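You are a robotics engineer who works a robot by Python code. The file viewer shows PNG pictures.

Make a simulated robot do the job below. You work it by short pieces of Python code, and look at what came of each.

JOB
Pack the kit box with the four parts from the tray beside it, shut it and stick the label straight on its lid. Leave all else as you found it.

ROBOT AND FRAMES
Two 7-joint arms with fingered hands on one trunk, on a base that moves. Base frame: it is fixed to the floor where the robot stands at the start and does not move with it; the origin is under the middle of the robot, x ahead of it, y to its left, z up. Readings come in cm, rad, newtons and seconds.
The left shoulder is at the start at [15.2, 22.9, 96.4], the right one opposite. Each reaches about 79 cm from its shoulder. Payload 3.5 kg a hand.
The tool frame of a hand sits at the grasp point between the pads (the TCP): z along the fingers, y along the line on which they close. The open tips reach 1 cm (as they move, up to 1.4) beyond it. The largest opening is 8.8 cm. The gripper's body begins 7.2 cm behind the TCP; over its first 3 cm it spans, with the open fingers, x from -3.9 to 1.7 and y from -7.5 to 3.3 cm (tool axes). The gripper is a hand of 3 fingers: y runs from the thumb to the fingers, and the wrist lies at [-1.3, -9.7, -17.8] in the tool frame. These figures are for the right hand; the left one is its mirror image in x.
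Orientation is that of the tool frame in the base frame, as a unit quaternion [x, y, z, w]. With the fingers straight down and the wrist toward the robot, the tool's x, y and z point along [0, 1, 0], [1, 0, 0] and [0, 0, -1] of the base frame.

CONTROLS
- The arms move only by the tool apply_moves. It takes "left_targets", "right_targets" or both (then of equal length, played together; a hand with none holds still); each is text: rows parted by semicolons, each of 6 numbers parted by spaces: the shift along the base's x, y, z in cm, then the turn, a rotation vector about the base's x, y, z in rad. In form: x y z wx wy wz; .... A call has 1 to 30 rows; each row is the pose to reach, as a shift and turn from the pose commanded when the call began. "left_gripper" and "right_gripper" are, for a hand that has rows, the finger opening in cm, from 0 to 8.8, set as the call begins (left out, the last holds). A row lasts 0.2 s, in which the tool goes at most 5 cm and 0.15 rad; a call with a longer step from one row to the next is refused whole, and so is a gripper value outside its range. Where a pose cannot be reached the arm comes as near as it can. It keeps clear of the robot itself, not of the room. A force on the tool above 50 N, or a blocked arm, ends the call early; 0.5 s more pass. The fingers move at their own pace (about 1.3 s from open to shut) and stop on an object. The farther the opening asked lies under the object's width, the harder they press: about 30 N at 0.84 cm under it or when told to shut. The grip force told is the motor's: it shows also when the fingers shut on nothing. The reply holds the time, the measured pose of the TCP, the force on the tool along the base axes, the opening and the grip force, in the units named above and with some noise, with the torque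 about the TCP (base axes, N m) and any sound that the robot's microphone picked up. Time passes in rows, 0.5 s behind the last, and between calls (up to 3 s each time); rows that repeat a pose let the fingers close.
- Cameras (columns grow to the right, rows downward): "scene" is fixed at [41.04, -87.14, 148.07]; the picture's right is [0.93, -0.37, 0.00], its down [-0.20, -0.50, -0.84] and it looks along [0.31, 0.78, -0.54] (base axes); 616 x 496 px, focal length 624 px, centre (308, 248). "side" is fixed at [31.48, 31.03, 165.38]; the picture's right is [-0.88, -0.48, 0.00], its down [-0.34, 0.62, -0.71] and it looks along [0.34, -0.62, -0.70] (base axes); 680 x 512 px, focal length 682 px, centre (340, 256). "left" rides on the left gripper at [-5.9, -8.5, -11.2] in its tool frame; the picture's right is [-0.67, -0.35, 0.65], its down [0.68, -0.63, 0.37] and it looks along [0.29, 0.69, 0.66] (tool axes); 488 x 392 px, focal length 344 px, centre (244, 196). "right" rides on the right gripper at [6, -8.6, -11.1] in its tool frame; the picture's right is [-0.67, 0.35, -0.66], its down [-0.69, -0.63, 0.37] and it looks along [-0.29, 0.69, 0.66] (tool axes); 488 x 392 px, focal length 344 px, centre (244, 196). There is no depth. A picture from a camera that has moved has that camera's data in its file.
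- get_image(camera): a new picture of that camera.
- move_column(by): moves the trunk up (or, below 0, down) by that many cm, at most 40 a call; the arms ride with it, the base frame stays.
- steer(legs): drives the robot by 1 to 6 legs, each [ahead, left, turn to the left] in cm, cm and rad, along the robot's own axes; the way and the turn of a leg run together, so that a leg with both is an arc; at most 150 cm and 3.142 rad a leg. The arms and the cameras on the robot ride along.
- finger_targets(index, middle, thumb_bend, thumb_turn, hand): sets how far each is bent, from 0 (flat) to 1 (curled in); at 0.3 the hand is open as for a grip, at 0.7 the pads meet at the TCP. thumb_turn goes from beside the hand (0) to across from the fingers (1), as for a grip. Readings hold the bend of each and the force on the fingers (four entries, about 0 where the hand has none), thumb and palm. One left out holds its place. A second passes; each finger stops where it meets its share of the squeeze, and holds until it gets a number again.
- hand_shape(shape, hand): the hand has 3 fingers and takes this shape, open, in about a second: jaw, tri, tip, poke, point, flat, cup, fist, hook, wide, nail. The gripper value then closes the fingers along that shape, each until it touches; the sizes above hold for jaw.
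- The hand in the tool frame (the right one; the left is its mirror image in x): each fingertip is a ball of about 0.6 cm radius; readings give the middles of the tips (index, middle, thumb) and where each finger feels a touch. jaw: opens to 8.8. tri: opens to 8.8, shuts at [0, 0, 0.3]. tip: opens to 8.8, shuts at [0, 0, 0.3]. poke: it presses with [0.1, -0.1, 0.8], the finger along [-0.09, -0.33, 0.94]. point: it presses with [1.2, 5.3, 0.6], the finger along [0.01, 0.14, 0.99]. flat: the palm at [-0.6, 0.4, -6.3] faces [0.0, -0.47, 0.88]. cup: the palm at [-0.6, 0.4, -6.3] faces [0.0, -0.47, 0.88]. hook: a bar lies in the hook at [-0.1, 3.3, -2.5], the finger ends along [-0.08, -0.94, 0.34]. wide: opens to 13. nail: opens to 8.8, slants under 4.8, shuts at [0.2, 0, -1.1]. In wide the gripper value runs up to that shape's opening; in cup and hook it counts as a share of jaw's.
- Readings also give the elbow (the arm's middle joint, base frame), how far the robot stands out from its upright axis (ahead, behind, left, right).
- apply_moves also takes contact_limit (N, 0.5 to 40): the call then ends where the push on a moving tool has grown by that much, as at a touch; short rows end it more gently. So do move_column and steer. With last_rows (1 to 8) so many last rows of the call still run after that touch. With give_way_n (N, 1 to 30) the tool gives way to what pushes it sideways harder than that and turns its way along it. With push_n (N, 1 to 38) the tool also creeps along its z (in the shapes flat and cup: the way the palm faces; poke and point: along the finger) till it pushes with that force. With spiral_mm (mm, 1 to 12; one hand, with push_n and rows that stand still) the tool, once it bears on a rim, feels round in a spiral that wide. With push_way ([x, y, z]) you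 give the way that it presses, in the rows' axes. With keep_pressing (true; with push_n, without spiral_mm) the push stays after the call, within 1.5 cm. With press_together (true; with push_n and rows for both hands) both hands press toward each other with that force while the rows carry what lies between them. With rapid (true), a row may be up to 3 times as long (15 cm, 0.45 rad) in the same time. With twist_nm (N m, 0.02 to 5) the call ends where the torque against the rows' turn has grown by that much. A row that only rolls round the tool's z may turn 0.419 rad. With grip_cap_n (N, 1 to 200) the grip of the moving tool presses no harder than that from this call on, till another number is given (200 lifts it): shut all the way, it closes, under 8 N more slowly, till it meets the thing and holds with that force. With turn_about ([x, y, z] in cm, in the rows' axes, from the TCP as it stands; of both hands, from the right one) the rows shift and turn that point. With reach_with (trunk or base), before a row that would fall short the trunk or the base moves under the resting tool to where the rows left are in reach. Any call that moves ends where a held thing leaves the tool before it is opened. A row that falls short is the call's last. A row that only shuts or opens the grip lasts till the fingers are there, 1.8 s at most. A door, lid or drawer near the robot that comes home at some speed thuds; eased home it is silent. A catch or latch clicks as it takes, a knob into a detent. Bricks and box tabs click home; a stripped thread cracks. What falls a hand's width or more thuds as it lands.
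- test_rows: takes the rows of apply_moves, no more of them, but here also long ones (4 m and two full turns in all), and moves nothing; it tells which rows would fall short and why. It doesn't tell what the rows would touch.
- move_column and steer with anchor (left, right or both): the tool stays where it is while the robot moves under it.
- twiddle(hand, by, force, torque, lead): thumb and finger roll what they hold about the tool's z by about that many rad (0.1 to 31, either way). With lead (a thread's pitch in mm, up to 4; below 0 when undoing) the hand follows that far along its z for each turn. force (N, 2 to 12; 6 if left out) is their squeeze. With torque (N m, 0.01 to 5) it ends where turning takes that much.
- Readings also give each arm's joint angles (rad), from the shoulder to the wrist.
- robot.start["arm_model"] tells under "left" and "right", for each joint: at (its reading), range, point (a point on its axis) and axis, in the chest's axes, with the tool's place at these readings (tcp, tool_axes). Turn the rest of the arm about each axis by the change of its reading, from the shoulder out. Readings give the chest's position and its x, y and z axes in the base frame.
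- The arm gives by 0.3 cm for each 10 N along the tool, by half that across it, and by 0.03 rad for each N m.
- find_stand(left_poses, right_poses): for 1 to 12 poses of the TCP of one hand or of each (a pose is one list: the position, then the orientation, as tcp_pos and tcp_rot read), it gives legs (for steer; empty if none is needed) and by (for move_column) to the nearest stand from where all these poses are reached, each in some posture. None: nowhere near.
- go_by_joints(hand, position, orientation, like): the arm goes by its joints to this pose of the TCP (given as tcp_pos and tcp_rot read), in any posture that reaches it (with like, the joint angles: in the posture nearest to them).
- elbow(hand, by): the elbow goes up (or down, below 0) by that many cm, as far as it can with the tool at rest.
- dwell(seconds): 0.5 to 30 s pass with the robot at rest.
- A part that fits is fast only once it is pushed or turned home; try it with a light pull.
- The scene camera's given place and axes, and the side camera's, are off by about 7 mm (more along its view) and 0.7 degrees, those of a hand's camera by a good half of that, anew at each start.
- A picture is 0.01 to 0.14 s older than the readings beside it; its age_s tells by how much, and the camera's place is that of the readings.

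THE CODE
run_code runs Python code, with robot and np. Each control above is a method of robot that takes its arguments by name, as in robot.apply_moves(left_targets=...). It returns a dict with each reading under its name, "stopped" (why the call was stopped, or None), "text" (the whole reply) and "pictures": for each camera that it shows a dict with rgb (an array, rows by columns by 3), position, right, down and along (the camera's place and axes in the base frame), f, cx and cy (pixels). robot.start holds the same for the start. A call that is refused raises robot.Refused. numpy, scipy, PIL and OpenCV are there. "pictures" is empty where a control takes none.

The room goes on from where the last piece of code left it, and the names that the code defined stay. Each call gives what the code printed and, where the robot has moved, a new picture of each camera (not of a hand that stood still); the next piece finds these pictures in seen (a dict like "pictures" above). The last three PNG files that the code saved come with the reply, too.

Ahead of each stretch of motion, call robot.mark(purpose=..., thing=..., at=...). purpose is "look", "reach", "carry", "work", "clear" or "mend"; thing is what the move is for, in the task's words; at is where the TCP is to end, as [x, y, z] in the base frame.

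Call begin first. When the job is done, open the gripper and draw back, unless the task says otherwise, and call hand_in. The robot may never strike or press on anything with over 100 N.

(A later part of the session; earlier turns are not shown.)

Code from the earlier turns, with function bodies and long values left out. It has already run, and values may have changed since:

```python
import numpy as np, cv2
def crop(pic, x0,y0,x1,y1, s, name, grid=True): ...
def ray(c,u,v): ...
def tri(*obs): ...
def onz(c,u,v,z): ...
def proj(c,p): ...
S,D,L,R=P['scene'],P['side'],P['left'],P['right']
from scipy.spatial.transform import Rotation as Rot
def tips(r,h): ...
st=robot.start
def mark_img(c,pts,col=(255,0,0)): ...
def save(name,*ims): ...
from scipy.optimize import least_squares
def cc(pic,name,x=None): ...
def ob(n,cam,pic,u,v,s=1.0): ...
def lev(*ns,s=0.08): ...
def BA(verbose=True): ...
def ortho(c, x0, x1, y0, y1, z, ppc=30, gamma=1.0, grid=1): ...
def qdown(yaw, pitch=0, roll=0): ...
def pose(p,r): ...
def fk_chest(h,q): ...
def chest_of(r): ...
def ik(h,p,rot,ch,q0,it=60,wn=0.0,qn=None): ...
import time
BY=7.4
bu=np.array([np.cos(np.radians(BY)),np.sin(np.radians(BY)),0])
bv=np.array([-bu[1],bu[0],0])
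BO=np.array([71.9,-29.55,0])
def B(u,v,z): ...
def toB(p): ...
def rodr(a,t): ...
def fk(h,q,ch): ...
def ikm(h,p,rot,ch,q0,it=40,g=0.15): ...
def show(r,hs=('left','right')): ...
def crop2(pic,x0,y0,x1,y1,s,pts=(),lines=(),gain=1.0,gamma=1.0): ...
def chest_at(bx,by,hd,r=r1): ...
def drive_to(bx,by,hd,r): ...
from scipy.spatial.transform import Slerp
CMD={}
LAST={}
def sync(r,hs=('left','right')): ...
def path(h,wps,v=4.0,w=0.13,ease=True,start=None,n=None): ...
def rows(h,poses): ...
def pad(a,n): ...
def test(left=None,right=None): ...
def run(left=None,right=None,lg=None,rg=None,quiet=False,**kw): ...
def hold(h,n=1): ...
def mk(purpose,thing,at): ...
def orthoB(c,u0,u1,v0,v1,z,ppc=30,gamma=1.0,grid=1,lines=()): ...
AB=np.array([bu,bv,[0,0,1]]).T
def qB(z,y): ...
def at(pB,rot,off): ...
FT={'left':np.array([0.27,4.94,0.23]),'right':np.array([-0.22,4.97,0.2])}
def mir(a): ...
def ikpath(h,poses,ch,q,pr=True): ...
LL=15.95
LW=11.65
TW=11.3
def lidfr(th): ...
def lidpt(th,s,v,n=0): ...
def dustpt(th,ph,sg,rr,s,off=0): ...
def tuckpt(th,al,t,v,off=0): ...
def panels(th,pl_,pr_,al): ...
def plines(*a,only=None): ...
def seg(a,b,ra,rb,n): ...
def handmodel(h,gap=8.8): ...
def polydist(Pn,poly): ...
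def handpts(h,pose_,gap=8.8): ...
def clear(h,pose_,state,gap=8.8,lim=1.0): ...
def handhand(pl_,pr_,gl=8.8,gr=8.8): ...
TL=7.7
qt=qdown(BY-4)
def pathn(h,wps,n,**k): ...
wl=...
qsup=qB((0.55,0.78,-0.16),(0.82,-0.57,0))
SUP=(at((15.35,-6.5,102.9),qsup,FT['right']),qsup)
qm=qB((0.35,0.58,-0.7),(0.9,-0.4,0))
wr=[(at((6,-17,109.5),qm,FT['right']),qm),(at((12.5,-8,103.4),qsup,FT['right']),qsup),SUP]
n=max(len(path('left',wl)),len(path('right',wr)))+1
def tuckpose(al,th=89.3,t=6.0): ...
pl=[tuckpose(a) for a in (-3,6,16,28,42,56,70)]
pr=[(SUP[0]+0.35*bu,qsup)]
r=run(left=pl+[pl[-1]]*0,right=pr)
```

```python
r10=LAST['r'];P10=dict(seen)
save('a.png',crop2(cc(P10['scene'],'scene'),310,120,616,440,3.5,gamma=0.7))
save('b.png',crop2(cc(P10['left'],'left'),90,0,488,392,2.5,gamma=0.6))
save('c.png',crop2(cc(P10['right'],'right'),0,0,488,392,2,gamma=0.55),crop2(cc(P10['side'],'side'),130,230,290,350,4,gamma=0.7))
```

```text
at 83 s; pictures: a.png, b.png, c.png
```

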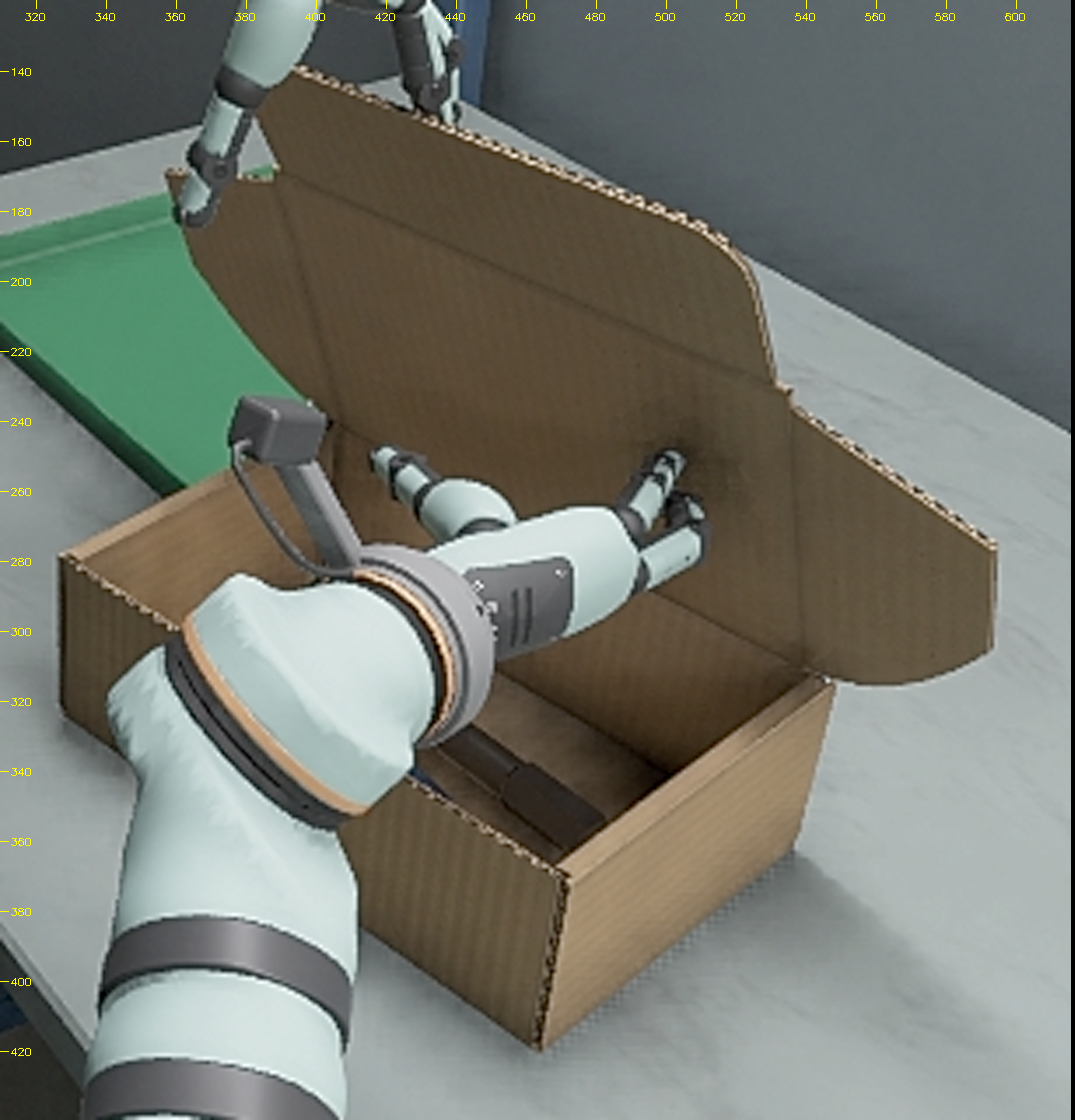

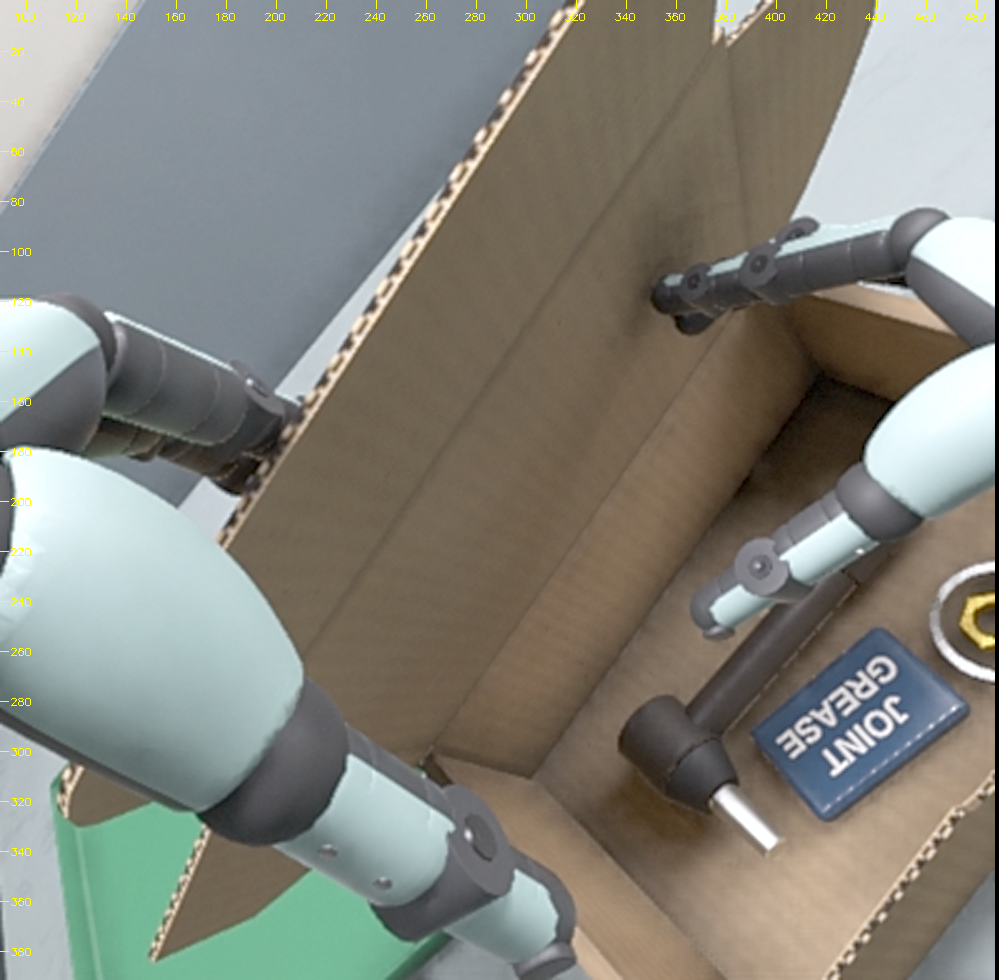

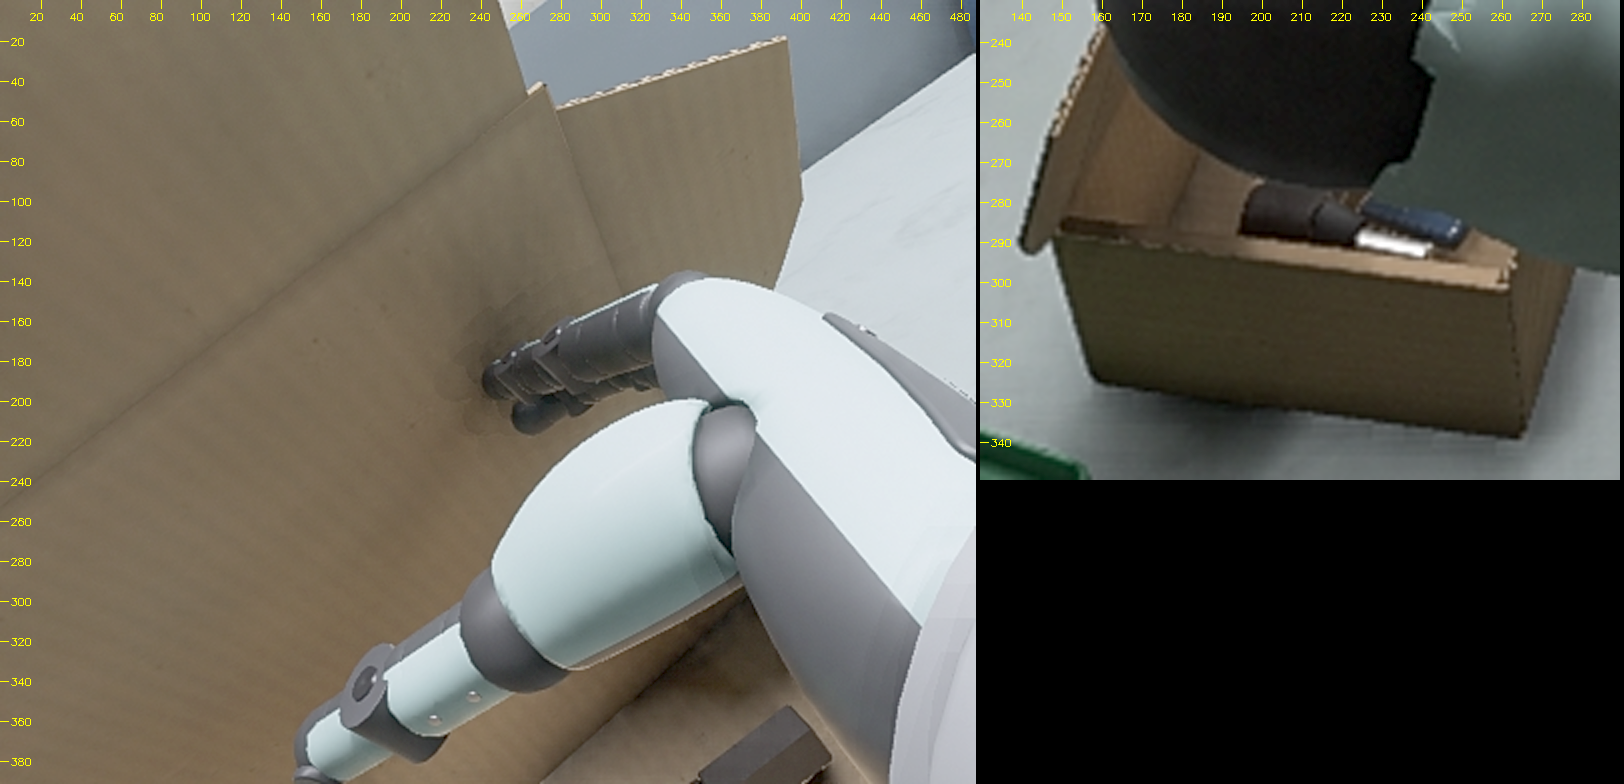

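```python
BO0=BO.copy();BY0=BY
def feat(n,s):
    th,pl_,pr_,al=s
    F={'FLt':(0,12.8,94.7),'FRt':(-0.05,-12.8,94.7),'BLt':(16.38,12.75,94.68),'BRt':(16.4,-12.85,94.68),'FLb':(0,12.7,86.42),'FRb':(0,-12.9,86.42),'BRb':(16.4,-12.85,86.42),'BLb':(16.4,12.75,86.42)}
    if n in F: return np.array(F[n],float)
    sg=1 if n[-1]=='L' else -1;ph=pl_ if sg>0 else pr_
    if n[:-1]=='lid': return lidpt(th,LL,sg*LW)
    if n[:-1]=='flap': return dustpt(th,ph,sg,7.45,12.6)
    if n[:-1]=='flap2': return dustpt(th,ph,sg,7.45,7.15)
def toW(p,bp):
    c,s=np.cos(np.radians(bp[2])),np.sin(np.radians(bp[2]));p=np.array(p,float)
    return np.array([bp[0]+c*p[0]-s*p[1],bp[1]+s*p[0]+c*p[1],p[2]])
def fitbox(obs,x0,prior=(5,5,20,60,60,60,60)):
    """obs: (cam,name,u,v); name may be a feature or a line: tuckedge, crease, sideL/R of tuck"""
    x0=np.array(x0,float)
    def res(x):
        r=[]
        for c,n,u,v in obs:
            q=np.array([u+.5,v+.5]);s=x[3:]
            ln={'tuckedge':lambda:(tuckpt(s[0],s[3],TL,-9),tuckpt(s[0],s[3],TL,9)),'crease':lambda:(lidpt(s[0],LL,-9),lidpt(s[0],LL,9)),
                'tsideR':lambda:(tuckpt(s[0],s[3],0,-TW),tuckpt(s[0],s[3],5,-TW)),'tsideL':lambda:(tuckpt(s[0],s[3],0,TW),tuckpt(s[0],s[3],5,TW)),
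                'fronttop':lambda:((0.1,-9,94.7),(0.1,9,94.7))}.get(n)
            if ln:
                a,b=[proj(c,toW(p,x)) for p in ln()];d=(b-a)/np.linalg.norm(b-a);r.append(d[0]*(q-a)[1]-d[1]*(q-a)[0])
            else: r+=list(proj(c,toW(feat(n,s),x))-q)
        return np.r_[r,(x-x0)/np.array(prior)]
    s=least_squares(res,x0,loss='soft_l1');print('fit x,y,yaw,theta,phiL,phiR,alpha',s.x,'rms',np.sqrt(np.mean(s.fun**2)).round(2),'max',np.abs(s.fun).max().round(1))
    return s.x
def setbox(x):
    global BO,BY,bu,bv,AB
    BO=np.array([x[0],x[1],0.]);BY=x[2];bu=np.array([np.cos(np.radians(BY)),np.sin(np.radians(BY)),0]);bv=np.array([-bu[1],bu[0],0]);AB=np.array([bu,bv,[0,0,1]]).T
def cams(Pn): return {k:cc(v,k) for k,v in Pn.items()}
C=cams(P10);s_,d_,l_,r_=C['scene'],C['side'],C['left'],C['right']
obs=[(s_,'FLt',326.5,278.5),(s_,'FRt',471.5,370),(s_,'FRb',464,420),(s_,'BRt',548.5,315),(s_,'BRb',537,362),(s_,'FLb',327,324),(s_,'lidR',536,231),(s_,'flapR',594.5,276),(s_,'flap2R',593.5,304.5),(s_,'flapL',357.5,168.5),
(s_,'tuckedge',430,154),(s_,'tuckedge',490,177),(d_,'FLt',262,301.5),(d_,'FLb',265,339),(d_,'BLb',157.5,324.5),(d_,'BLt',148,288),
(l_,'tuckedge',300,27),(l_,'tuckedge',185,208),(l_,'flapL',151,383),(l_,'crease',300,132),(r_,'lidR',271,41),(r_,'flapR',393,18),(r_,'flap2R',401,100),(r_,'tsideR',249,2)]
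xb=fitbox(obs,[74,-30,15,70,0,0,10]);setbox(xb)
print('box centre moved',toW((8.2,0,0),xb)-toW((8.2,0,0),[BO0[0],BO0[1],BY0]))
print(toB(tips(r10,'left')[0]),toB(tips(r10,'right')[0]))
ln=plines(*xb[3:])
save('a.png',crop2(s_,310,120,616,440,3,gamma=0.7,lines=ln))
for h in('left','right'): print(h,r10[h+'_force'],r10[h+'_wrist_torque'])
r=robot.get_image(camera='scene');print(r.keys() if isinstance(r,dict) else r);print(r.get('text'))
```

```text
fit x,y,yaw,theta,phiL,phiR,alpha [ 74.76 -31.02  19.82  67.07  -3.39   0.5    6.03] rms 1.38 max 4.9
box centre moved [2.44 0.26 0.  ]
[  8.65   1.76 113.43] [ 11.5   -7.28 103.62]
left [2.4, 0.3, 3.5] [-0.04, -0.12, 0.03]
right [-3.2, -0.2, -1.0] [0.04, 0.09, -0.06]
dict_keys(['stopped', 'text', 'taken', 'pictures'])
taken
at 83 s; pictures: a.png
```

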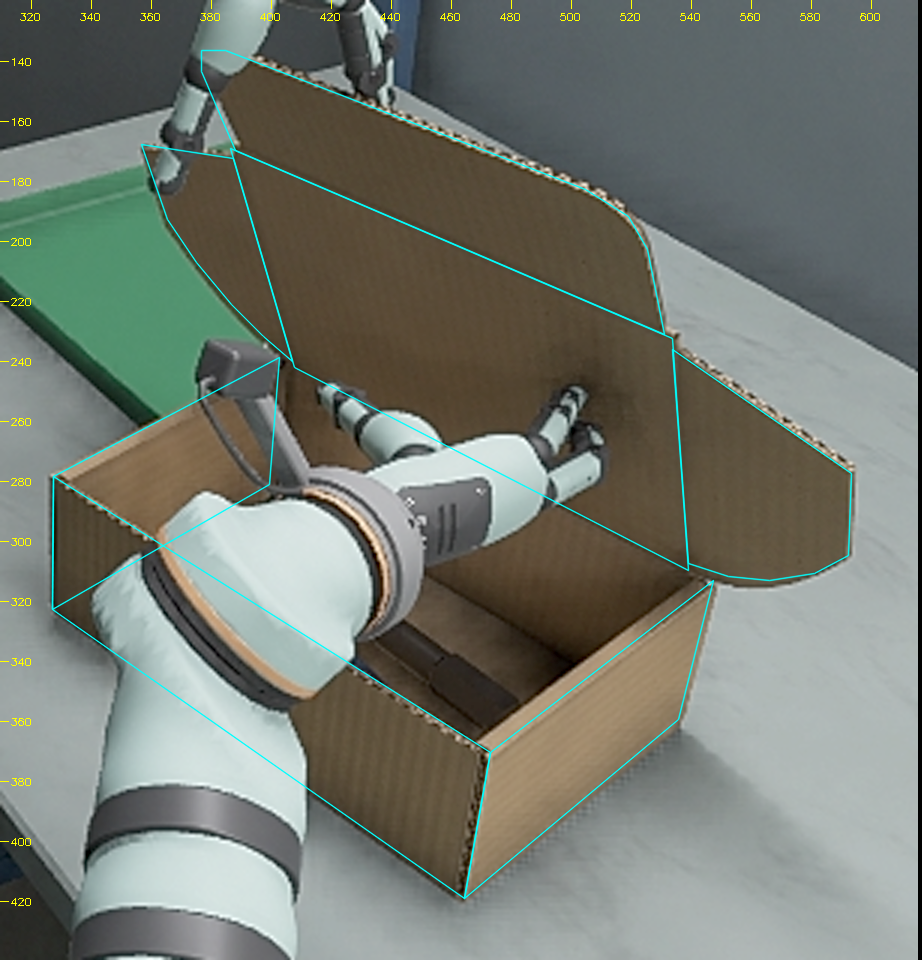

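```python
ch=chest_of(r10);qR=np.array(r10['right_joint angles']);qL=np.array(r10['left_joint angles'])
TH=69.0
IDX={'left':np.array([-0.43,4.9,0.17]),'right':np.array([0.44,4.95,0.16])}
def tuckpose(al,th=TH,t=6.7,v=1.5,q=None):
    q=q or qt;return (at(tuckpt(th,al,t,v,0.75),q,IDX['left']),q)
rng=np.random.default_rng(0);out=[]
t0=time.time()
for k in range(700):
    d=Rot.from_rotvec(rng.normal(size=3)*0.42);q=d*qsup
    ps=(at(lidpt(TH,14.7,2.0,0.75),q,IDX['right']),q)
    c0=clear('right',ps,(TH,0,0,80),lim=3)
    if c0.get('fing/lid',0)<-0.12 or c0.get('fing/tuck',1)<0.2: continue
    m=min([v for k_,v in c0.items() if k_ not in('fing/lid','fing/tuck')]+[3])
    if m<0.8: continue
    hh=min(handhand(tuckpose(a),ps) for a in (20,50,80))
    qq,e,mg,el=ikm('right',ps[0],q,ch,qR,it=14,g=0.05)
    if e>0.3: continue
    out.append((min(m,hh+0.5,3)+min(mg,0.4)*3-d.magnitude()*1.2,m,hh,mg,d.magnitude(),q,qq,c0))
out.sort(key=lambda a:-a[0]);print(len(out),time.time()-t0)
for o in out[:8]:
    M=AB.T@o[5].as_matrix();print(np.array(o[:5]),'z',M[:,2],'y',M[:,1],o[6],o[7])
print('now z',(AB.T@qsup.as_matrix())[:,2],'y',(AB.T@qsup.as_matrix())[:,1])
```

```text
17 13.947364807128906
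[2.28 1.9  3.89 0.41 0.68] z [0.41 0.83 0.37] y [ 0.83 -0.51  0.22] [ 0.33  0.01 -0.29  1.56 -0.76  0.36  2.38] {'fing/lid': -0.1, 'fing/tuck': 0.6, 'thumb/tuck': 1.9, 'palm/tuck': 2.8, 'palm/front': 2.6, 'wrist/front': 2.1}
[2.2  1.8  3.93 0.58 0.66] z [0.32 0.92 0.24] y [ 0.9  -0.37  0.21] [ 0.44  0.33 -0.49  1.63 -0.47  0.22  2.42] {'fing/lid': -0.1, 'fing/tuck': 0.6, 'thumb/tuck': 2.2, 'palm/tuck': 1.8}
[2.08 2.1  2.25 0.44 1.02] z [0.45 0.63 0.64] y [ 0.89 -0.29 -0.34] [ 0.33  0.13 -0.43  1.75  0.03 -0.04  2.56] {'fing/lid': -0.1, 'fing/tuck': 0.6, 'thumb/tuck': 2.1, 'palm/tuck': 2.4}
[2.04 1.5  3.29 0.56 0.55] z [0.48 0.85 0.19] y [ 0.81 -0.52  0.27] [ 0.36  0.17 -0.42  1.68 -0.72  0.08  2.45] {'fing/lid': -0.1, 'fing/tuck': 0.6, 'thumb/tuck': 2.4, 'palm/tuck': 1.5}
[2.03 1.9  2.61 0.48 0.89] z [0.28 0.82 0.5 ] y [ 0.96 -0.21 -0.2 ] [ 0.49  0.44 -0.59  1.7   0.11  0.12  2.52] {'fing/lid': -0.1, 'fing/tuck': 0.6, 'thumb/tuck': 1.9, 'palm/tuck': 2.2}
[1.95 1.6  1.83 0.32 0.51] z [0.61 0.77 0.19] y [ 0.71 -0.63  0.31] [ 0.27 -0.08 -0.28  1.66 -1.08  0.13  2.45] {'fing/lid': -0.1, 'fing/tuck': 0.5, 'thumb/tuck': 2.7, 'palm/tuck': 1.6}
[1.92 1.8  2.64 0.49 0.9 ] z [0.27 0.82 0.51] y [ 0.96 -0.22 -0.16] [ 0.48  0.41 -0.58  1.67  0.04  0.17  2.52] {'fing/lid': -0.1, 'fing/tuck': 0.6, 'thumb/tuck': 1.8, 'palm/tuck': 2.4}
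[1.9  1.4  3.46 0.52 0.59] z [0.47 0.83 0.3 ] y [ 0.83 -0.53  0.16] [ 0.34  0.12 -0.39  1.67 -0.64  0.11  2.46] {'fing/lid': -0.1, 'fing/tuck': 0.6, 'thumb/tuck': 1.4, 'palm/tuck': 2.0}
now z [ 0.73  0.66 -0.17] y [ 0.67 -0.74  0.  ]
at 83 s; pictures: none, as the robot has not moved
```

```python
qs2=qB((0.34,0.91,0.24),(0.9,-0.38,0.2))
SUP2=(at(lidpt(TH,14.6,2.3,0.8),qs2,IDX['right']),qs2)
sl=Slerp([0,1],Rot.concatenate([qsup,qs2]))
wr=[(at(lidpt(67,10.6,-6,2.0),sl(0.18),IDX['right']),sl(0.18)),(at(lidpt(68,13.6,0.5,2.0),sl(0.85),IDX['right']),sl(0.85)),SUP2]
pr=path('right',wr,v=2.5,w=0.11)
pl=path('left',[tuckpose(3,TH,6.6,1.5)],n=len(pr))
for a,b in zip(pl,pr): print(clear('right',b,(68,0,0,4)),round(handhand(a,b),1))
test(left=pl,right=pr)
mk('mend','tuck flap of the kit box',SUP2[0])
r=run(left=pl,right=pr);print(toB(tips(r,'left')[0]),toB(tips(r,'right')[0]),lidpt(TH,14.6,2.3,0.8))
```

```text
{'fing/lid': 0.8} 8.8
{} 10.1
{} 10.6
{} 9.6
{} 8.6
{} 7.7
{'fing/lid': 0.2} 7.1
{'fing/lid': -0.3, 'fing/tuck': 0.7} 6.7
test: every row is in reach
left fingertips at the last pose, as now bent (base frame): [[82.2, -26.8, 115.9], [82.2, -25.4, 115.7], [72.3, -26.9, 116.0]]
right fingertips at the last pose, as now bent (base frame): [[83.4, -25.3, 108.2], [83.7, -24.9, 106.9], [73.7, -24.6, 105.8]]
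t 85.9 stopped: None
left [ 77.06 -26.59 116.1 ] B [  3.66   3.38 116.1 ] rot [0.686, 0.728, 0.001, 0.001] F [0.6, 0.6, -0.8] gap 8.63 grip 0.1 
   q [ 1.85  0.68 -1.31  1.71  1.77 -1.75  1.94] el [56.89, 0.88, 133.41] ff [1.1, 0.1, 0.1, 0.0, 0.0, 0.0]
right [ 78.59 -25.1  106.59] B [  5.61   4.27 106.59] rot [0.395, 0.476, 0.614, -0.491] F [0.5, 0.2, 0.2] gap 8.78 grip 0.1 
   q [ 0.42  0.33 -0.51  1.69 -0.39  0.14  2.37] el [47.87, -60.86, 95.13] ff [0.0, 0.0, 0.1, 0.0, 0.0, 0.0]
  > left_touch: [[-0.68, 4.54, 0.42], -, -]
  > left joints allow a turn about the tool's z of: [2.269, -1.222]
  > right joints allow a turn about the tool's z of: [1.222, -6.283]
[  8.32   1.45 115.9 ] [  9.91   2.4  108.06] [ 10.32   2.3  107.99]
at 86 s; pictures: scene, right, left, side
```

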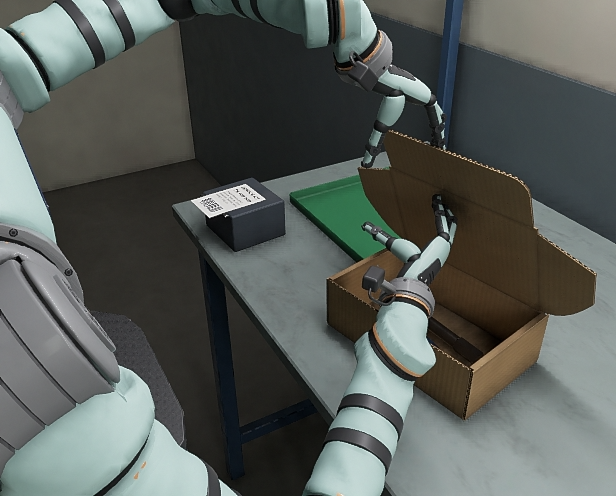

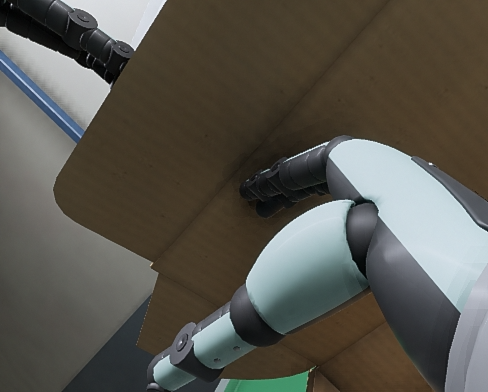

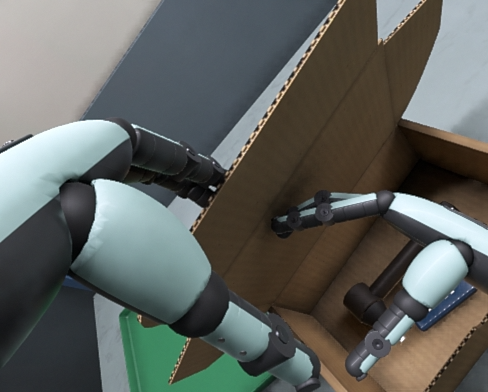

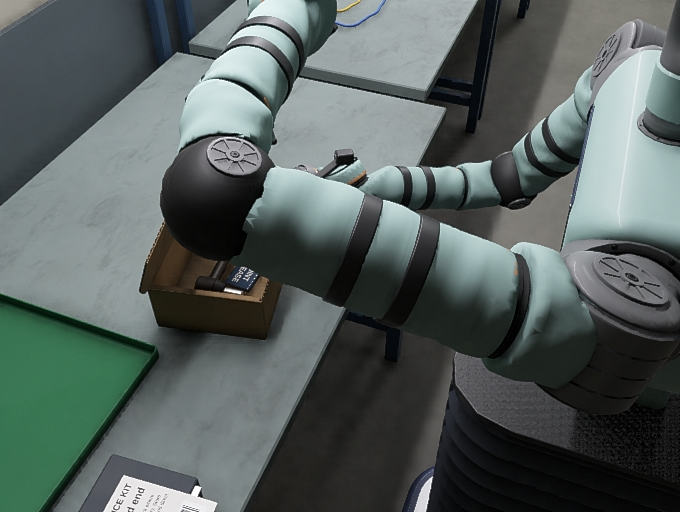

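```python
pl=[tuckpose(a,TH,6.6,1.5) for a in (6,12,20,29,39,50)]
pr=[(SUP2[0]+0.4*bu,qs2)]
mk('work','tuck flap of the kit box',tuckpose(100)[0])
r=run(left=pl,right=pr);print(toB(tips(r,'left')[0]),toB(tips(r,'right')[0]))
```

```text
t 87.6 stopped: None
left [ 73.68 -27.83 112.85] B [  0.06   3.36 112.85] rot [0.684, 0.729, 0.003, 0.004] F [3.5, 2.1, 2.5] gap 8.69 grip 0.1 
   q [ 1.85  0.67 -1.36  1.87  1.73 -1.75  2.11] el [57.08, 0.87, 132.62] ff [3.7, 0.6, 0.0, 0.0, 0.0, 0.0]
right [ 78.85 -25.08 106.54] B [  5.86   4.2  106.54] rot [0.395, 0.475, 0.614, -0.492] F [-5.8, -1.5, -1.7] gap 8.67 grip 0.1 
   q [ 0.43  0.33 -0.51  1.67 -0.39  0.14  2.37] el [47.87, -60.47, 95.46] ff [2.8, 3.2, 0.0, 0.1, 0.0, 0.0]
  > left_touch: [[-0.62, 4.68, 0.6], [0.74, 4.91, 0.92], -]
  > right_touch: [[0.86, 5.35, 0.61], [-0.63, 5.46, 0.33], -]
  > left joints allow a turn about the tool's z of: [2.443, -1.222]
  > right joints allow a turn about the tool's z of: [1.222, -6.283]
[  4.64   1.57 112.65] [ 10.03   2.56 107.93]
at 88 s; pictures: scene, right, left, side
```

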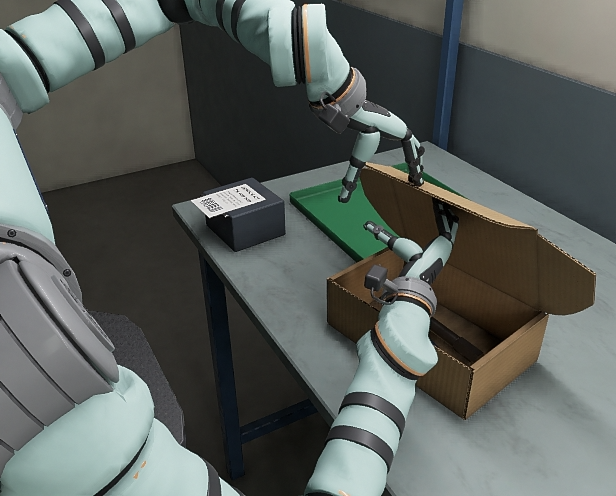

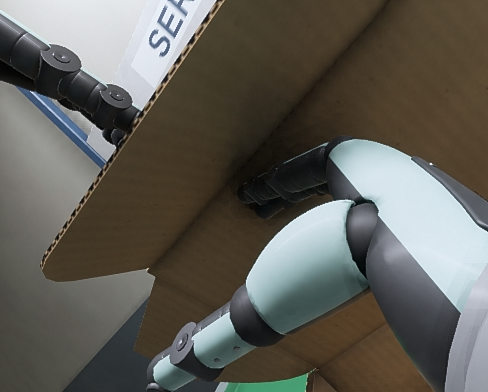

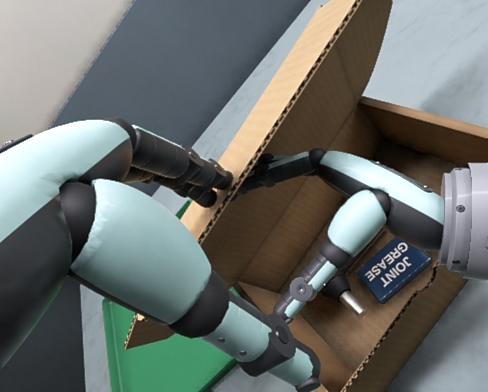

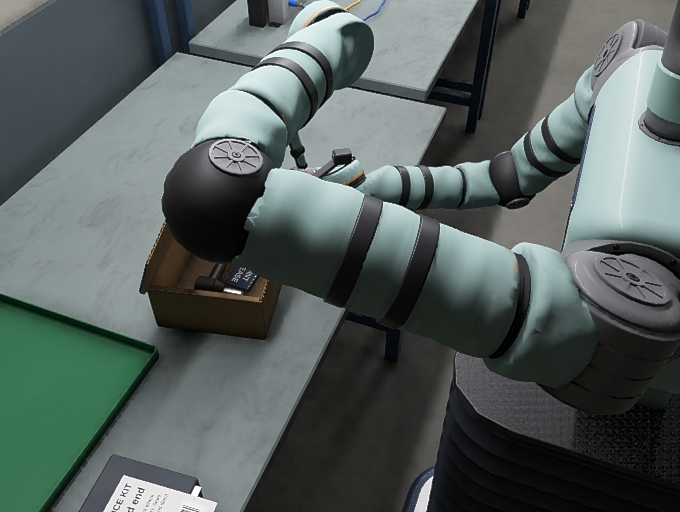

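```python
als=(60,69,77,84,91,98,105)
pl=[tuckpose(a,TH,6.4,1.5) for a in als]
o,es,en=lidfr(TH)
def dB(v_): return AB@np.array(v_,float)
p0=CMD['right'][0]
pr=[(p0+dB(es*a+en*b+np.array([0,c,0])),qs2) for a,b,c in [(0,0,0),(0,0,0),(-0.1,0.3,-0.1),(-0.9,0.9,-0.8),(-2.0,1.4,-2.2),(-3.0,1.8,-4.2),(-3.6,2.2,-6.0)]]
for a,x,y in zip(als,pl,pr): print(a,clear('right',y,(TH,0,0,a),lim=1.5),clear('left',x,(TH,0,0,a)),round(handhand(x,y),1))
test(left=pl,right=pr)
```

```text
60 {'fing/lid': -0.4, 'fing/tuck': 0.8} {'fing/tuck': -0.0} 5.2
69 {'fing/lid': -0.4, 'fing/tuck': 0.8} {'fing/tuck': -0.0} 4.7
77 {'fing/lid': -0.1, 'fing/tuck': 0.9} {'fing/tuck': -0.1} 4.2
84 {'fing/lid': 0.5} {'fing/tuck': -0.2} 4.5
91 {'fing/lid': 1.0} {'fing/tuck': -0.2} 4.7
98 {'fing/lid': 1.4, 'palm/front': 1.0, 'wrist/front': 1.4} {'fing/tuck': -0.3} 4.8
105 {'palm/front': 0.4, 'palm/wallR': 1.2, 'wrist/front': 1.3, 'wrist/wallR': 1.4} {'fing/tuck': -0.3} 5.2
test: every row is in reach
left fingertips at the last pose, as now bent (base frame): [[78.8, -28.0, 106.4], [78.8, -26.6, 106.3], [68.9, -28.1, 106.5]]
right fingertips at the last pose, as now bent (base frame): [[84.8, -30.9, 104.0], [85.3, -30.6, 102.8], [75.4, -30.4, 101.6]]
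at 88 s; pictures: scene, side
```

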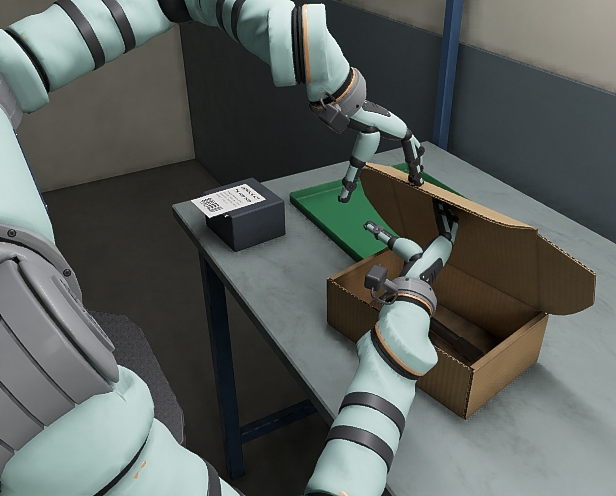

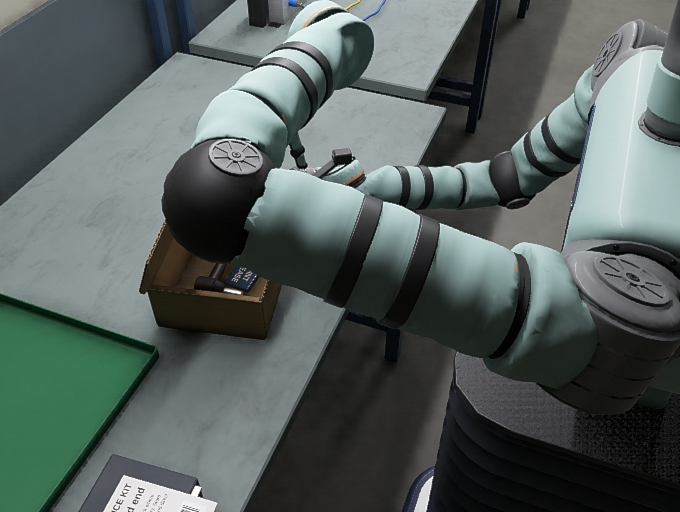

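```python
qs3=qB((0.36,0.93,0.04),(0.92,-0.36,0.12));sl=Slerp([0,1],Rot.concatenate([qs2,qs3]))
f0=p0+qs2.apply(IDX['right'])
pr=[(f0+dB(es*a+en*b+np.array([0,c,0]))-sl(k).apply(IDX['right']),sl(k)) for a,b,c,k in [(0,0,0,0),(0,0,0,0),(-0.1,0.3,-0.2,0),(-0.9,0.9,-1.6,0.12),(-1.9,1.4,-4.0,0.4),(-2.8,1.8,-6.8,0.75),(-3.3,2.2,-9.0,1)]]
ok=True
for a,x,y in zip(als,pl,pr):
    c=clear('right',y,(TH,0,0,a),lim=1.5);print(a,c,round(handhand(x,y),1))
    ok&=all(v>0.45 for k,v in c.items() if k!='fing/lid')
if ok:
    r=run(left=pl,right=pr);print(toB(tips(r,'left')[0]),toB(tips(r,'right')[0]))
```

```text
60 {'fing/lid': -0.4, 'fing/tuck': 0.8} 5.2
69 {'fing/lid': -0.4, 'fing/tuck': 0.8} 4.7
77 {'fing/lid': -0.1, 'fing/tuck': 0.9} 4.3
84 {'fing/lid': 0.5} 4.3
91 {'fing/lid': 1.0} 4.1
98 {'fing/lid': 1.4, 'fing/tuck': 1.3} 4.8
105 {'fing/tuck': 1.2} 6.2
t 90.1 stopped: None
left [ 73.76 -27.85 106.92] B [  0.13   3.32 106.92] rot [0.686, 0.727, 0.003, 0.001] F [-1.6, 0.0, 3.0] gap 8.75 grip 0.1 
   q [ 1.74  0.62 -1.43  1.88  1.57 -1.7   2.15] el [57.96, 0.67, 129.14] ff [0.0, 3.5, 0.1, 0.0, 0.1, 0.1]
right [ 81.19 -34.01 103.35] B [  5.03  -5.   103.35] rot [0.467, 0.513, 0.546, -0.471] F [-0.3, 0.0, 0.0] gap 8.6 grip 0.2 
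   q [ 0.46  0.71 -0.6   1.72 -0.25  0.12  2.51] el [49.9, -70.53, 100.89] ff [0.0, 0.0, 0.0, 0.1, 0.1, 0.1]
  > left_touch: [-, [1.31, 5.31, 0.94], -]
  > left joints allow a turn about the tool's z of: [2.618, -1.222]
  > right joints allow a turn about the tool's z of: [1.047, -2.094]
[  4.69   1.5  106.7 ] [  9.7   -6.65 104.45]
at 90 s; pictures: scene, right, left, side
```

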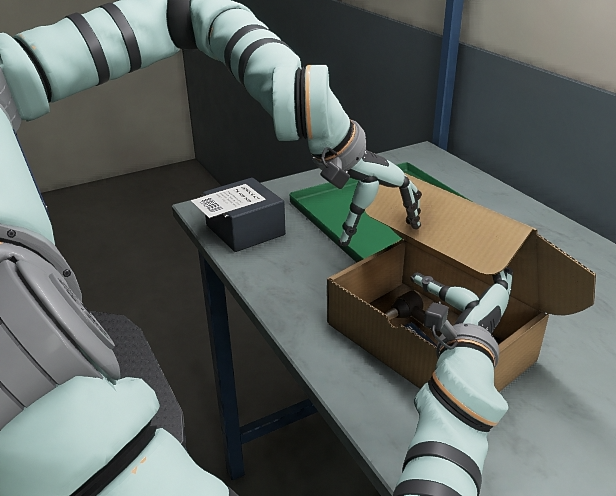

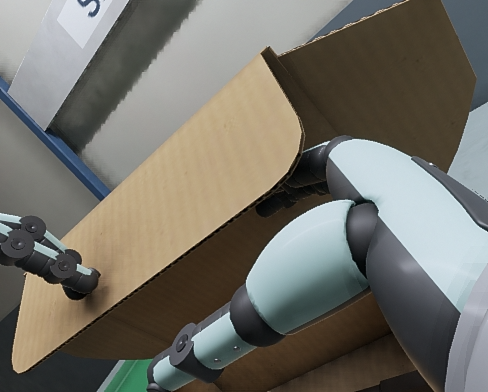

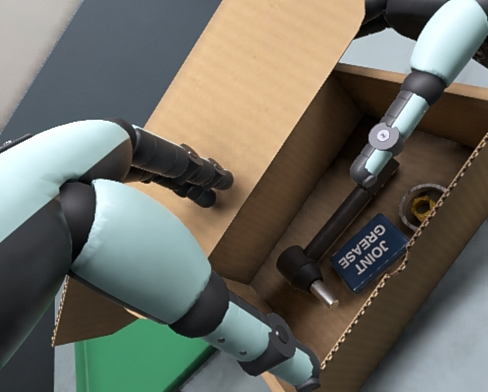

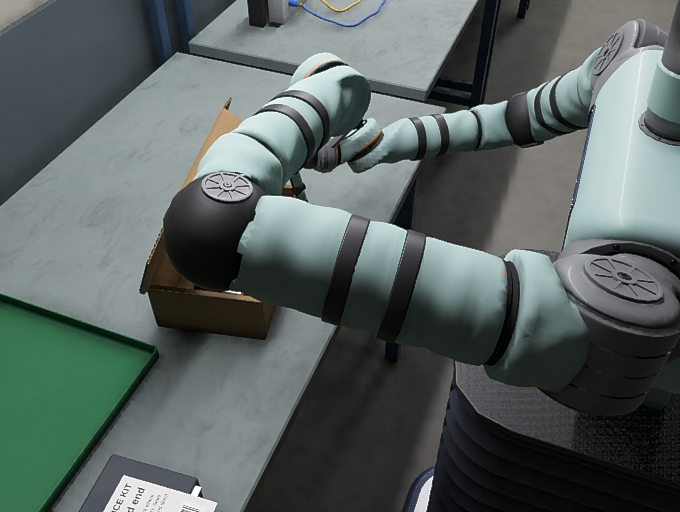

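```python
r11=LAST['r'];P11=dict(seen)
def totool(c,u,v,r,h,x):
    o,d=ray(c,u+.5,v+.5);Rm=Rot.from_quat(r[h+'_tcp_rot']);o=Rm.inv().apply(o-r[h+'_tcp_pos']);d=Rm.inv().apply(d);return o+d*(x-o[0])/d[0]
for n,uv,x in [('iPIP',(155,130),-1.3),('iDIP',(161,141),-1.1),('mPIP',(163,122.5),0.2),('mDIP',(167,136.5),0.3),('thIP',(100.5,146),-0.8)]: print(n,totool(cc(S,'scene'),*uv,st,'left',x))
for n,uv,x in [('iPIP',(544,227),1.3),('iDIP',(535.5,237),1.1),('mPIP',(537,212.5),-0.2),('mDIP',(531,227),-0.3)]: print(n,totool(cc(D,'side'),*uv,st,'right',x))
C=cams(P11)
ln=plines(69,0,0,105)
save('a.png',crop2(C['scene'],310,150,616,440,3,gamma=0.7,lines=ln))
save('b.png',crop2(C['right'],0,0,488,392,2,gamma=0.7,lines=plines(69,0,0,105,only=('tuck','dustR'))))
```

```text
iPIP [-1.3  3.7 -3.1]
iDIP [-1.1   4.37 -1.12]
mPIP [ 0.2   5.25 -3.53]
mDIP [ 0.3   5.56 -1.14]
thIP [-0.8  -4.58 -1.67]
iPIP [ 1.3   3.86 -3.2 ]
iDIP [ 1.1   4.56 -1.01]
mPIP [-0.2   5.35 -3.85]
mDIP [-0.3   5.62 -1.18]
at 90 s; pictures: a.png, b.png
```

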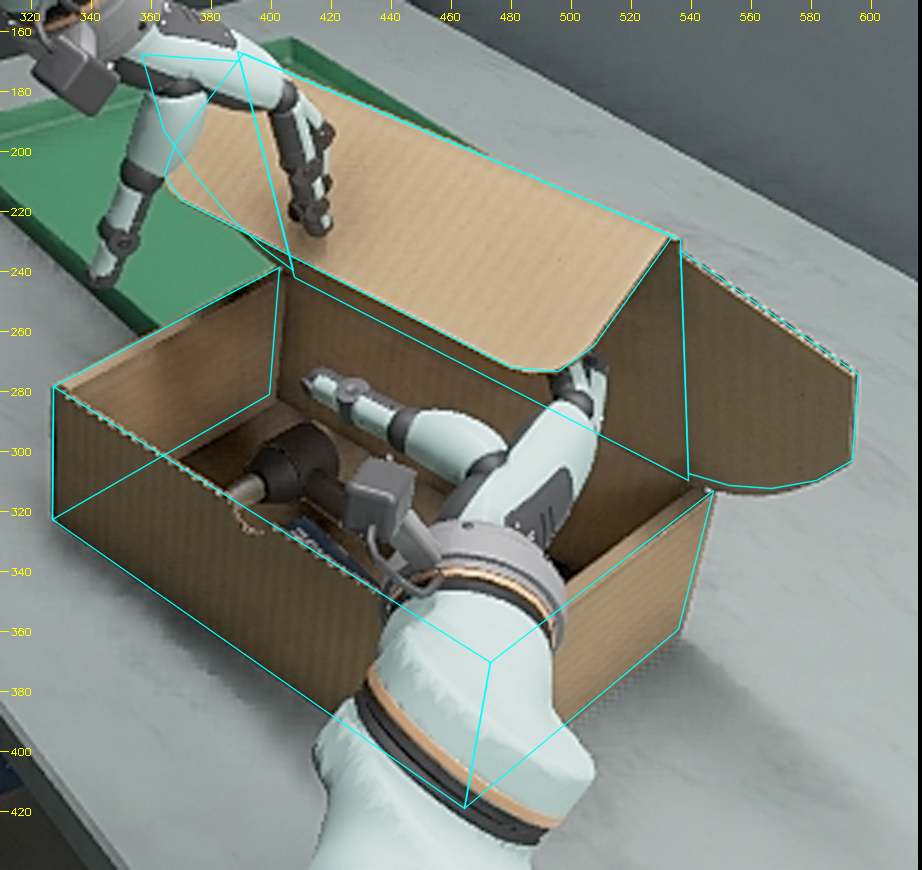

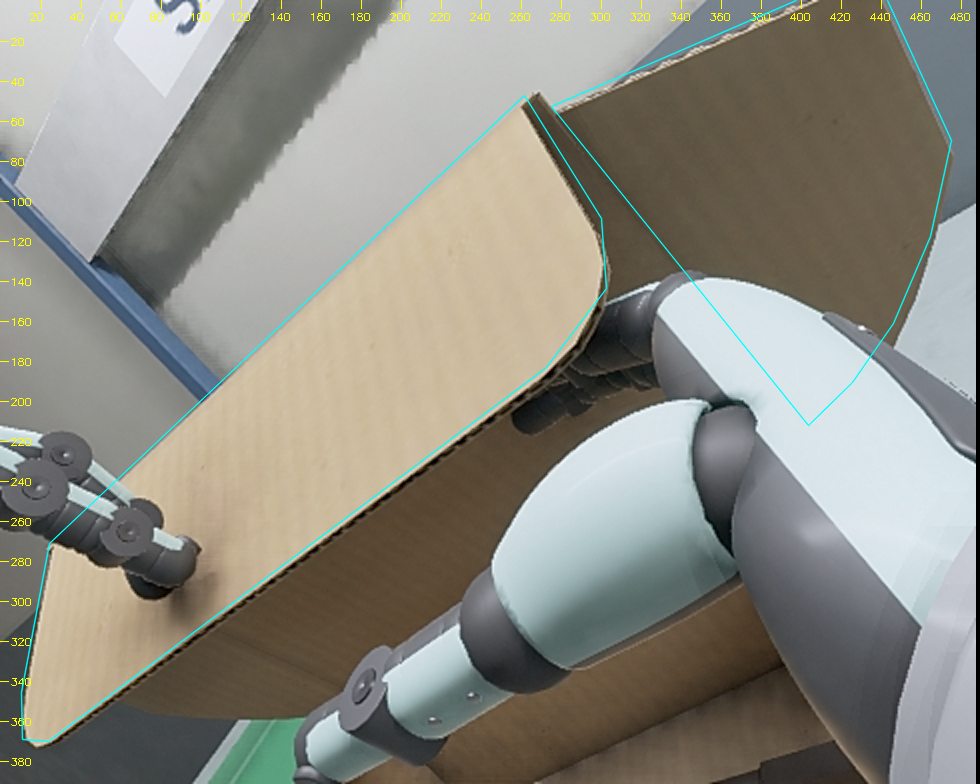

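```python
def handmodel(h,gap=8.8):
    g=gap/2+0.55;k=gap/8.8
    f=[]
    for x,dip,pip,base in ((0.45,(g+0.9-1.35*k,-1.05),(2.9+0.9*k,-3.1),(2.0,-7.0)),(-0.9,(g+1.0-0.35*k,-1.15),(3.4+1.9*k,-3.5),(2.4,-7.3))):
        f+=seg((x,g,0.2),(x,*dip),0.6,0.68,3)+seg((x,*dip),(x,*pip),0.68,0.8,4)+seg((x,*pip),(x,*base),0.8,1.0,5)
    parts={'fing':f}
    ip=(0,-g+0.35-1.3*(1-k),-1.7)
    parts['thumb']=seg((0,-g,0.1),ip,0.65,0.85,3)+seg(ip,(-0.3,-3.0-1.0*k,-4.8),0.85,1.0,3)+seg((-0.3,-3.0-0.9*k,-5.5),(-0.5,-3.2,-9),1.3,1.7,3)
    parts['palm']=seg((-0.7,1,-8.2),(-1.3,-5.4,-12.2),2.1,2.9,5)
    parts['wrist']=seg((-1.3,-7,-14.2),(-1.3,-9.7,-17.8),4,5,2)
    parts['cam']=seg((6,-8.6,-11.1),(6.4,-9.4,-11.9),1.8,1.8,2)+seg((6,-9,-12),(1,-7.5,-13.5),0.8,0.8,3)
    m=np.array([-1,1,1]) if h=='left' else np.ones(3)
    return {k_:(np.array([a*m for a,b in v]),np.array([b for a,b in v])) for k_,v in parts.items()}
SG={'left':1,'right':-1}
def qside(h,psi,down=12):
    p=np.radians(psi);sg=SG[h];d=np.radians(down)
    return qB((np.sin(p)*np.cos(d),-sg*np.cos(p)*np.cos(d),-np.sin(d)),(np.cos(p),sg*np.sin(p),0))
def dustpose(h,th,ph,psi=42,s=11.2,ell=1.6,out=0.0,down=12):
    sg=SG[h];q=qside(h,psi,down);pe=np.radians(max(psi+20,ph))
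    o,es,en=lidfr(th);V=np.array([0,sg,0.])
    E=dustpt(th,ph,sg,7.45,s)
    d=-np.sin(pe)*en-np.cos(pe)*V;m=-np.cos(pe)*en+np.sin(pe)*V
    return (at(E+ell*d+0.75*m+out*V,q,IDX[h]),q)
for th,ph,psi in [(79,0,42),(79,30,42),(79,60,40),(79,95,32),(60,95,28),(48,95,24),(38,95,20)]:
    a,b=dustpose('left',th,ph,psi),dustpose('right',th,ph,psi)
    print(th,ph,toB(a[0]+a[1].apply(IDX['left'])),clear('left',a,(th,ph,ph,95),lim=1.5),round(handhand(a,b),1))
preL,preR=dustpose('left',79,0,out=2.0),dustpose('right',79,0,out=2.0)
fl=toB(CMD['left'][0]+CMD['left'][1].apply(IDX['left']));print(fl)
sl=Slerp([0,1],Rot.concatenate([CMD['left'][1],preL[1]]))
wl=[(at((4.9,2.0,109.5),sl(0.02),IDX['left']),sl(0.02)),(at((4.8,6,114.0),sl(0.2),IDX['left']),sl(0.2)),(at((5,17,113.5),sl(0.55),IDX['left']),sl(0.55)),(at((9,22.5,108),sl(0.9),IDX['left']),sl(0.9)),preL]
sr=Slerp([0,1],Rot.concatenate([CMD['right'][1],preR[1]]))
wr=[(at((9.2,-14,104.4),sr(0.3),IDX['right']),sr(0.3)),(at((10.2,-21.3,104.8),sr(0.8),IDX['right']),sr(0.8)),preR]
n=max(len(path('left',wl,v=3.5)),len(path('right',wr)));pl=pathn('left',wl,n,v=3.5);pr=pathn('right',wr,n);print(n)
for i,(a,b) in enumerate(zip(pl,pr)): print(i,toB(a[0]+a[1].apply(IDX['left'])),clear('left',a,(79,0,0,92)),clear('left',a,(72,0,0,85)),'|',clear('right',b,(69,0,0,105)),clear('right',b,(79,0,0,95)),round(handhand(a,b),1))
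test(left=pl,right=pr)
```

```text
79 0 [ 15.9   19.01 105.98] {'fing/dustL': 0.0} 23.7
79 30 [ 12.24  18.01 105.27] {'fing/dustL': 0.0} 21.7
79 60 [  9.56  15.22 104.75] {'fing/dustL': -0.0} 16.7
79 95 [  8.38  11.89 104.52] {'fing/dustL': -0.0} 12.3
60 95 [  5.6   11.89 101.4 ] {'fing/dustL': -0.0} 13.5
48 95 [ 4.43 11.89 99.03] {'fing/dustL': -0.0} 14.7
38 95 [ 3.85 11.89 96.9 ] {'fing/dustL': -0.0, 'fing/wallL': 0.2} 16.0
[  4.97   1.5  106.39]
16
0 [  4.93   1.73 108.31] {'fing/tuck': -0.4} {'fing/tuck': -0.7} | {} {} 7.9
1 [  4.88   2.84 111.25] {} {} | {} {} 11.3
2 [  4.82   4.66 113.39] {} {} | {} {} 14.7
3 [  4.79   6.7  114.06] {} {} | {} {} 17.5
4 [  4.72   9.13 114.14] {} {} | {} {} 20.2
5 [  4.67  11.82 114.07] {} {} | {} {} 22.9
6 [  4.71  14.44 113.87] {} {} | {} {} 25.5
7 [  4.93  16.65 113.57] {} {} | {} {} 27.8
8 [  5.42  18.39 112.96] {} {} | {} {} 29.6
9 [  6.18  19.94 111.8 ] {} {} | {} {} 30.8
10 [  7.14  21.22 110.35] {} {} | {} {} 31.4
11 [  8.21  22.13 108.89] {} {} | {} {} 31.5
12 [  9.8   22.48 107.55] {} {} | {} {} 30.9
13 [ 12.93  21.86 106.63] {} {} | {} {} 29.4
14 [ 14.96  21.3  106.18] {} {} | {} {} 28.3
15 [ 15.9   21.01 105.98] {} {} | {} {} 27.7
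test: every row is in reach
left fingertips at the last pose, as now bent (base frame): [[82.4, -5.9, 106.1], [82.3, -5.7, 104.7], [77.6, -14.5, 105.6]]
right fingertips at the last pose, as now bent (base frame): [[96.6, -45.3, 106.2], [96.5, -45.5, 104.8], [87.2, -41.7, 105.7]]
at 90 s; pictures: scene, side
```

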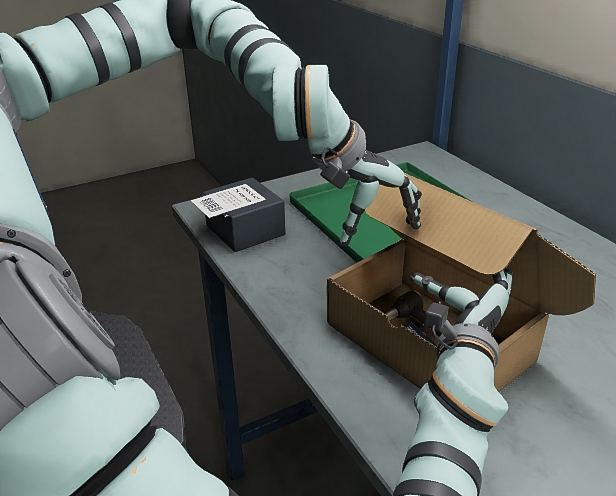

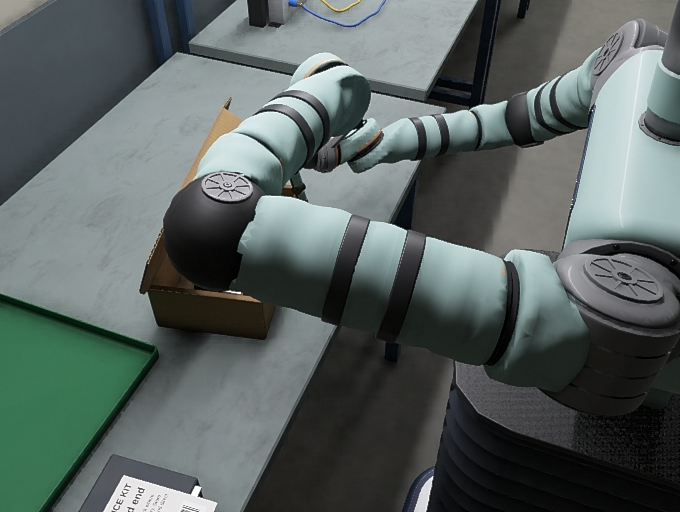

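```python
mk('reach','side flaps of the kit box',preL[0])
r=run(left=pl,right=pr);print(toB(tips(r,'left')[0]),toB(tips(r,'right')[0]))
```

```text
t 94.6 stopped: None
left [ 79.92  -9.97 105.62] B [ 11.99  18.05 105.62] rot [0.19, 0.756, -0.154, 0.607] F [0.2, -0.6, -0.3] gap 8.78 grip 0.1 
   q [ 0.3   0.21 -0.28  2.09 -0.05 -1.14  2.3 ] el [36.62, -1.29, 93.6] ff [0.0, 0.1, 0.1, 0.0, 0.0, 0.1]
right [ 91.93 -43.82 105.68] B [ 11.81 -17.87 105.68] rot [0.644, 0.435, 0.522, -0.351] F [-0.3, -0.3, 0.1] gap 8.6 grip 0.1 
   q [ 0.71  0.99 -0.72  1.68  0.24 -0.36  2.55] el [54.12, -74.91, 109.55] ff [0.0, 0.1, 0.1, 0.0, 0.0, 0.1]
  > left joints allow a turn about the tool's z of: [1.047, -0.698]
  > right joints allow a turn about the tool's z of: [2.094, -1.92]
[ 15.86  21.06 105.99] [ 15.76 -21.01 106.13]
at 95 s; pictures: scene, right, left, side
```

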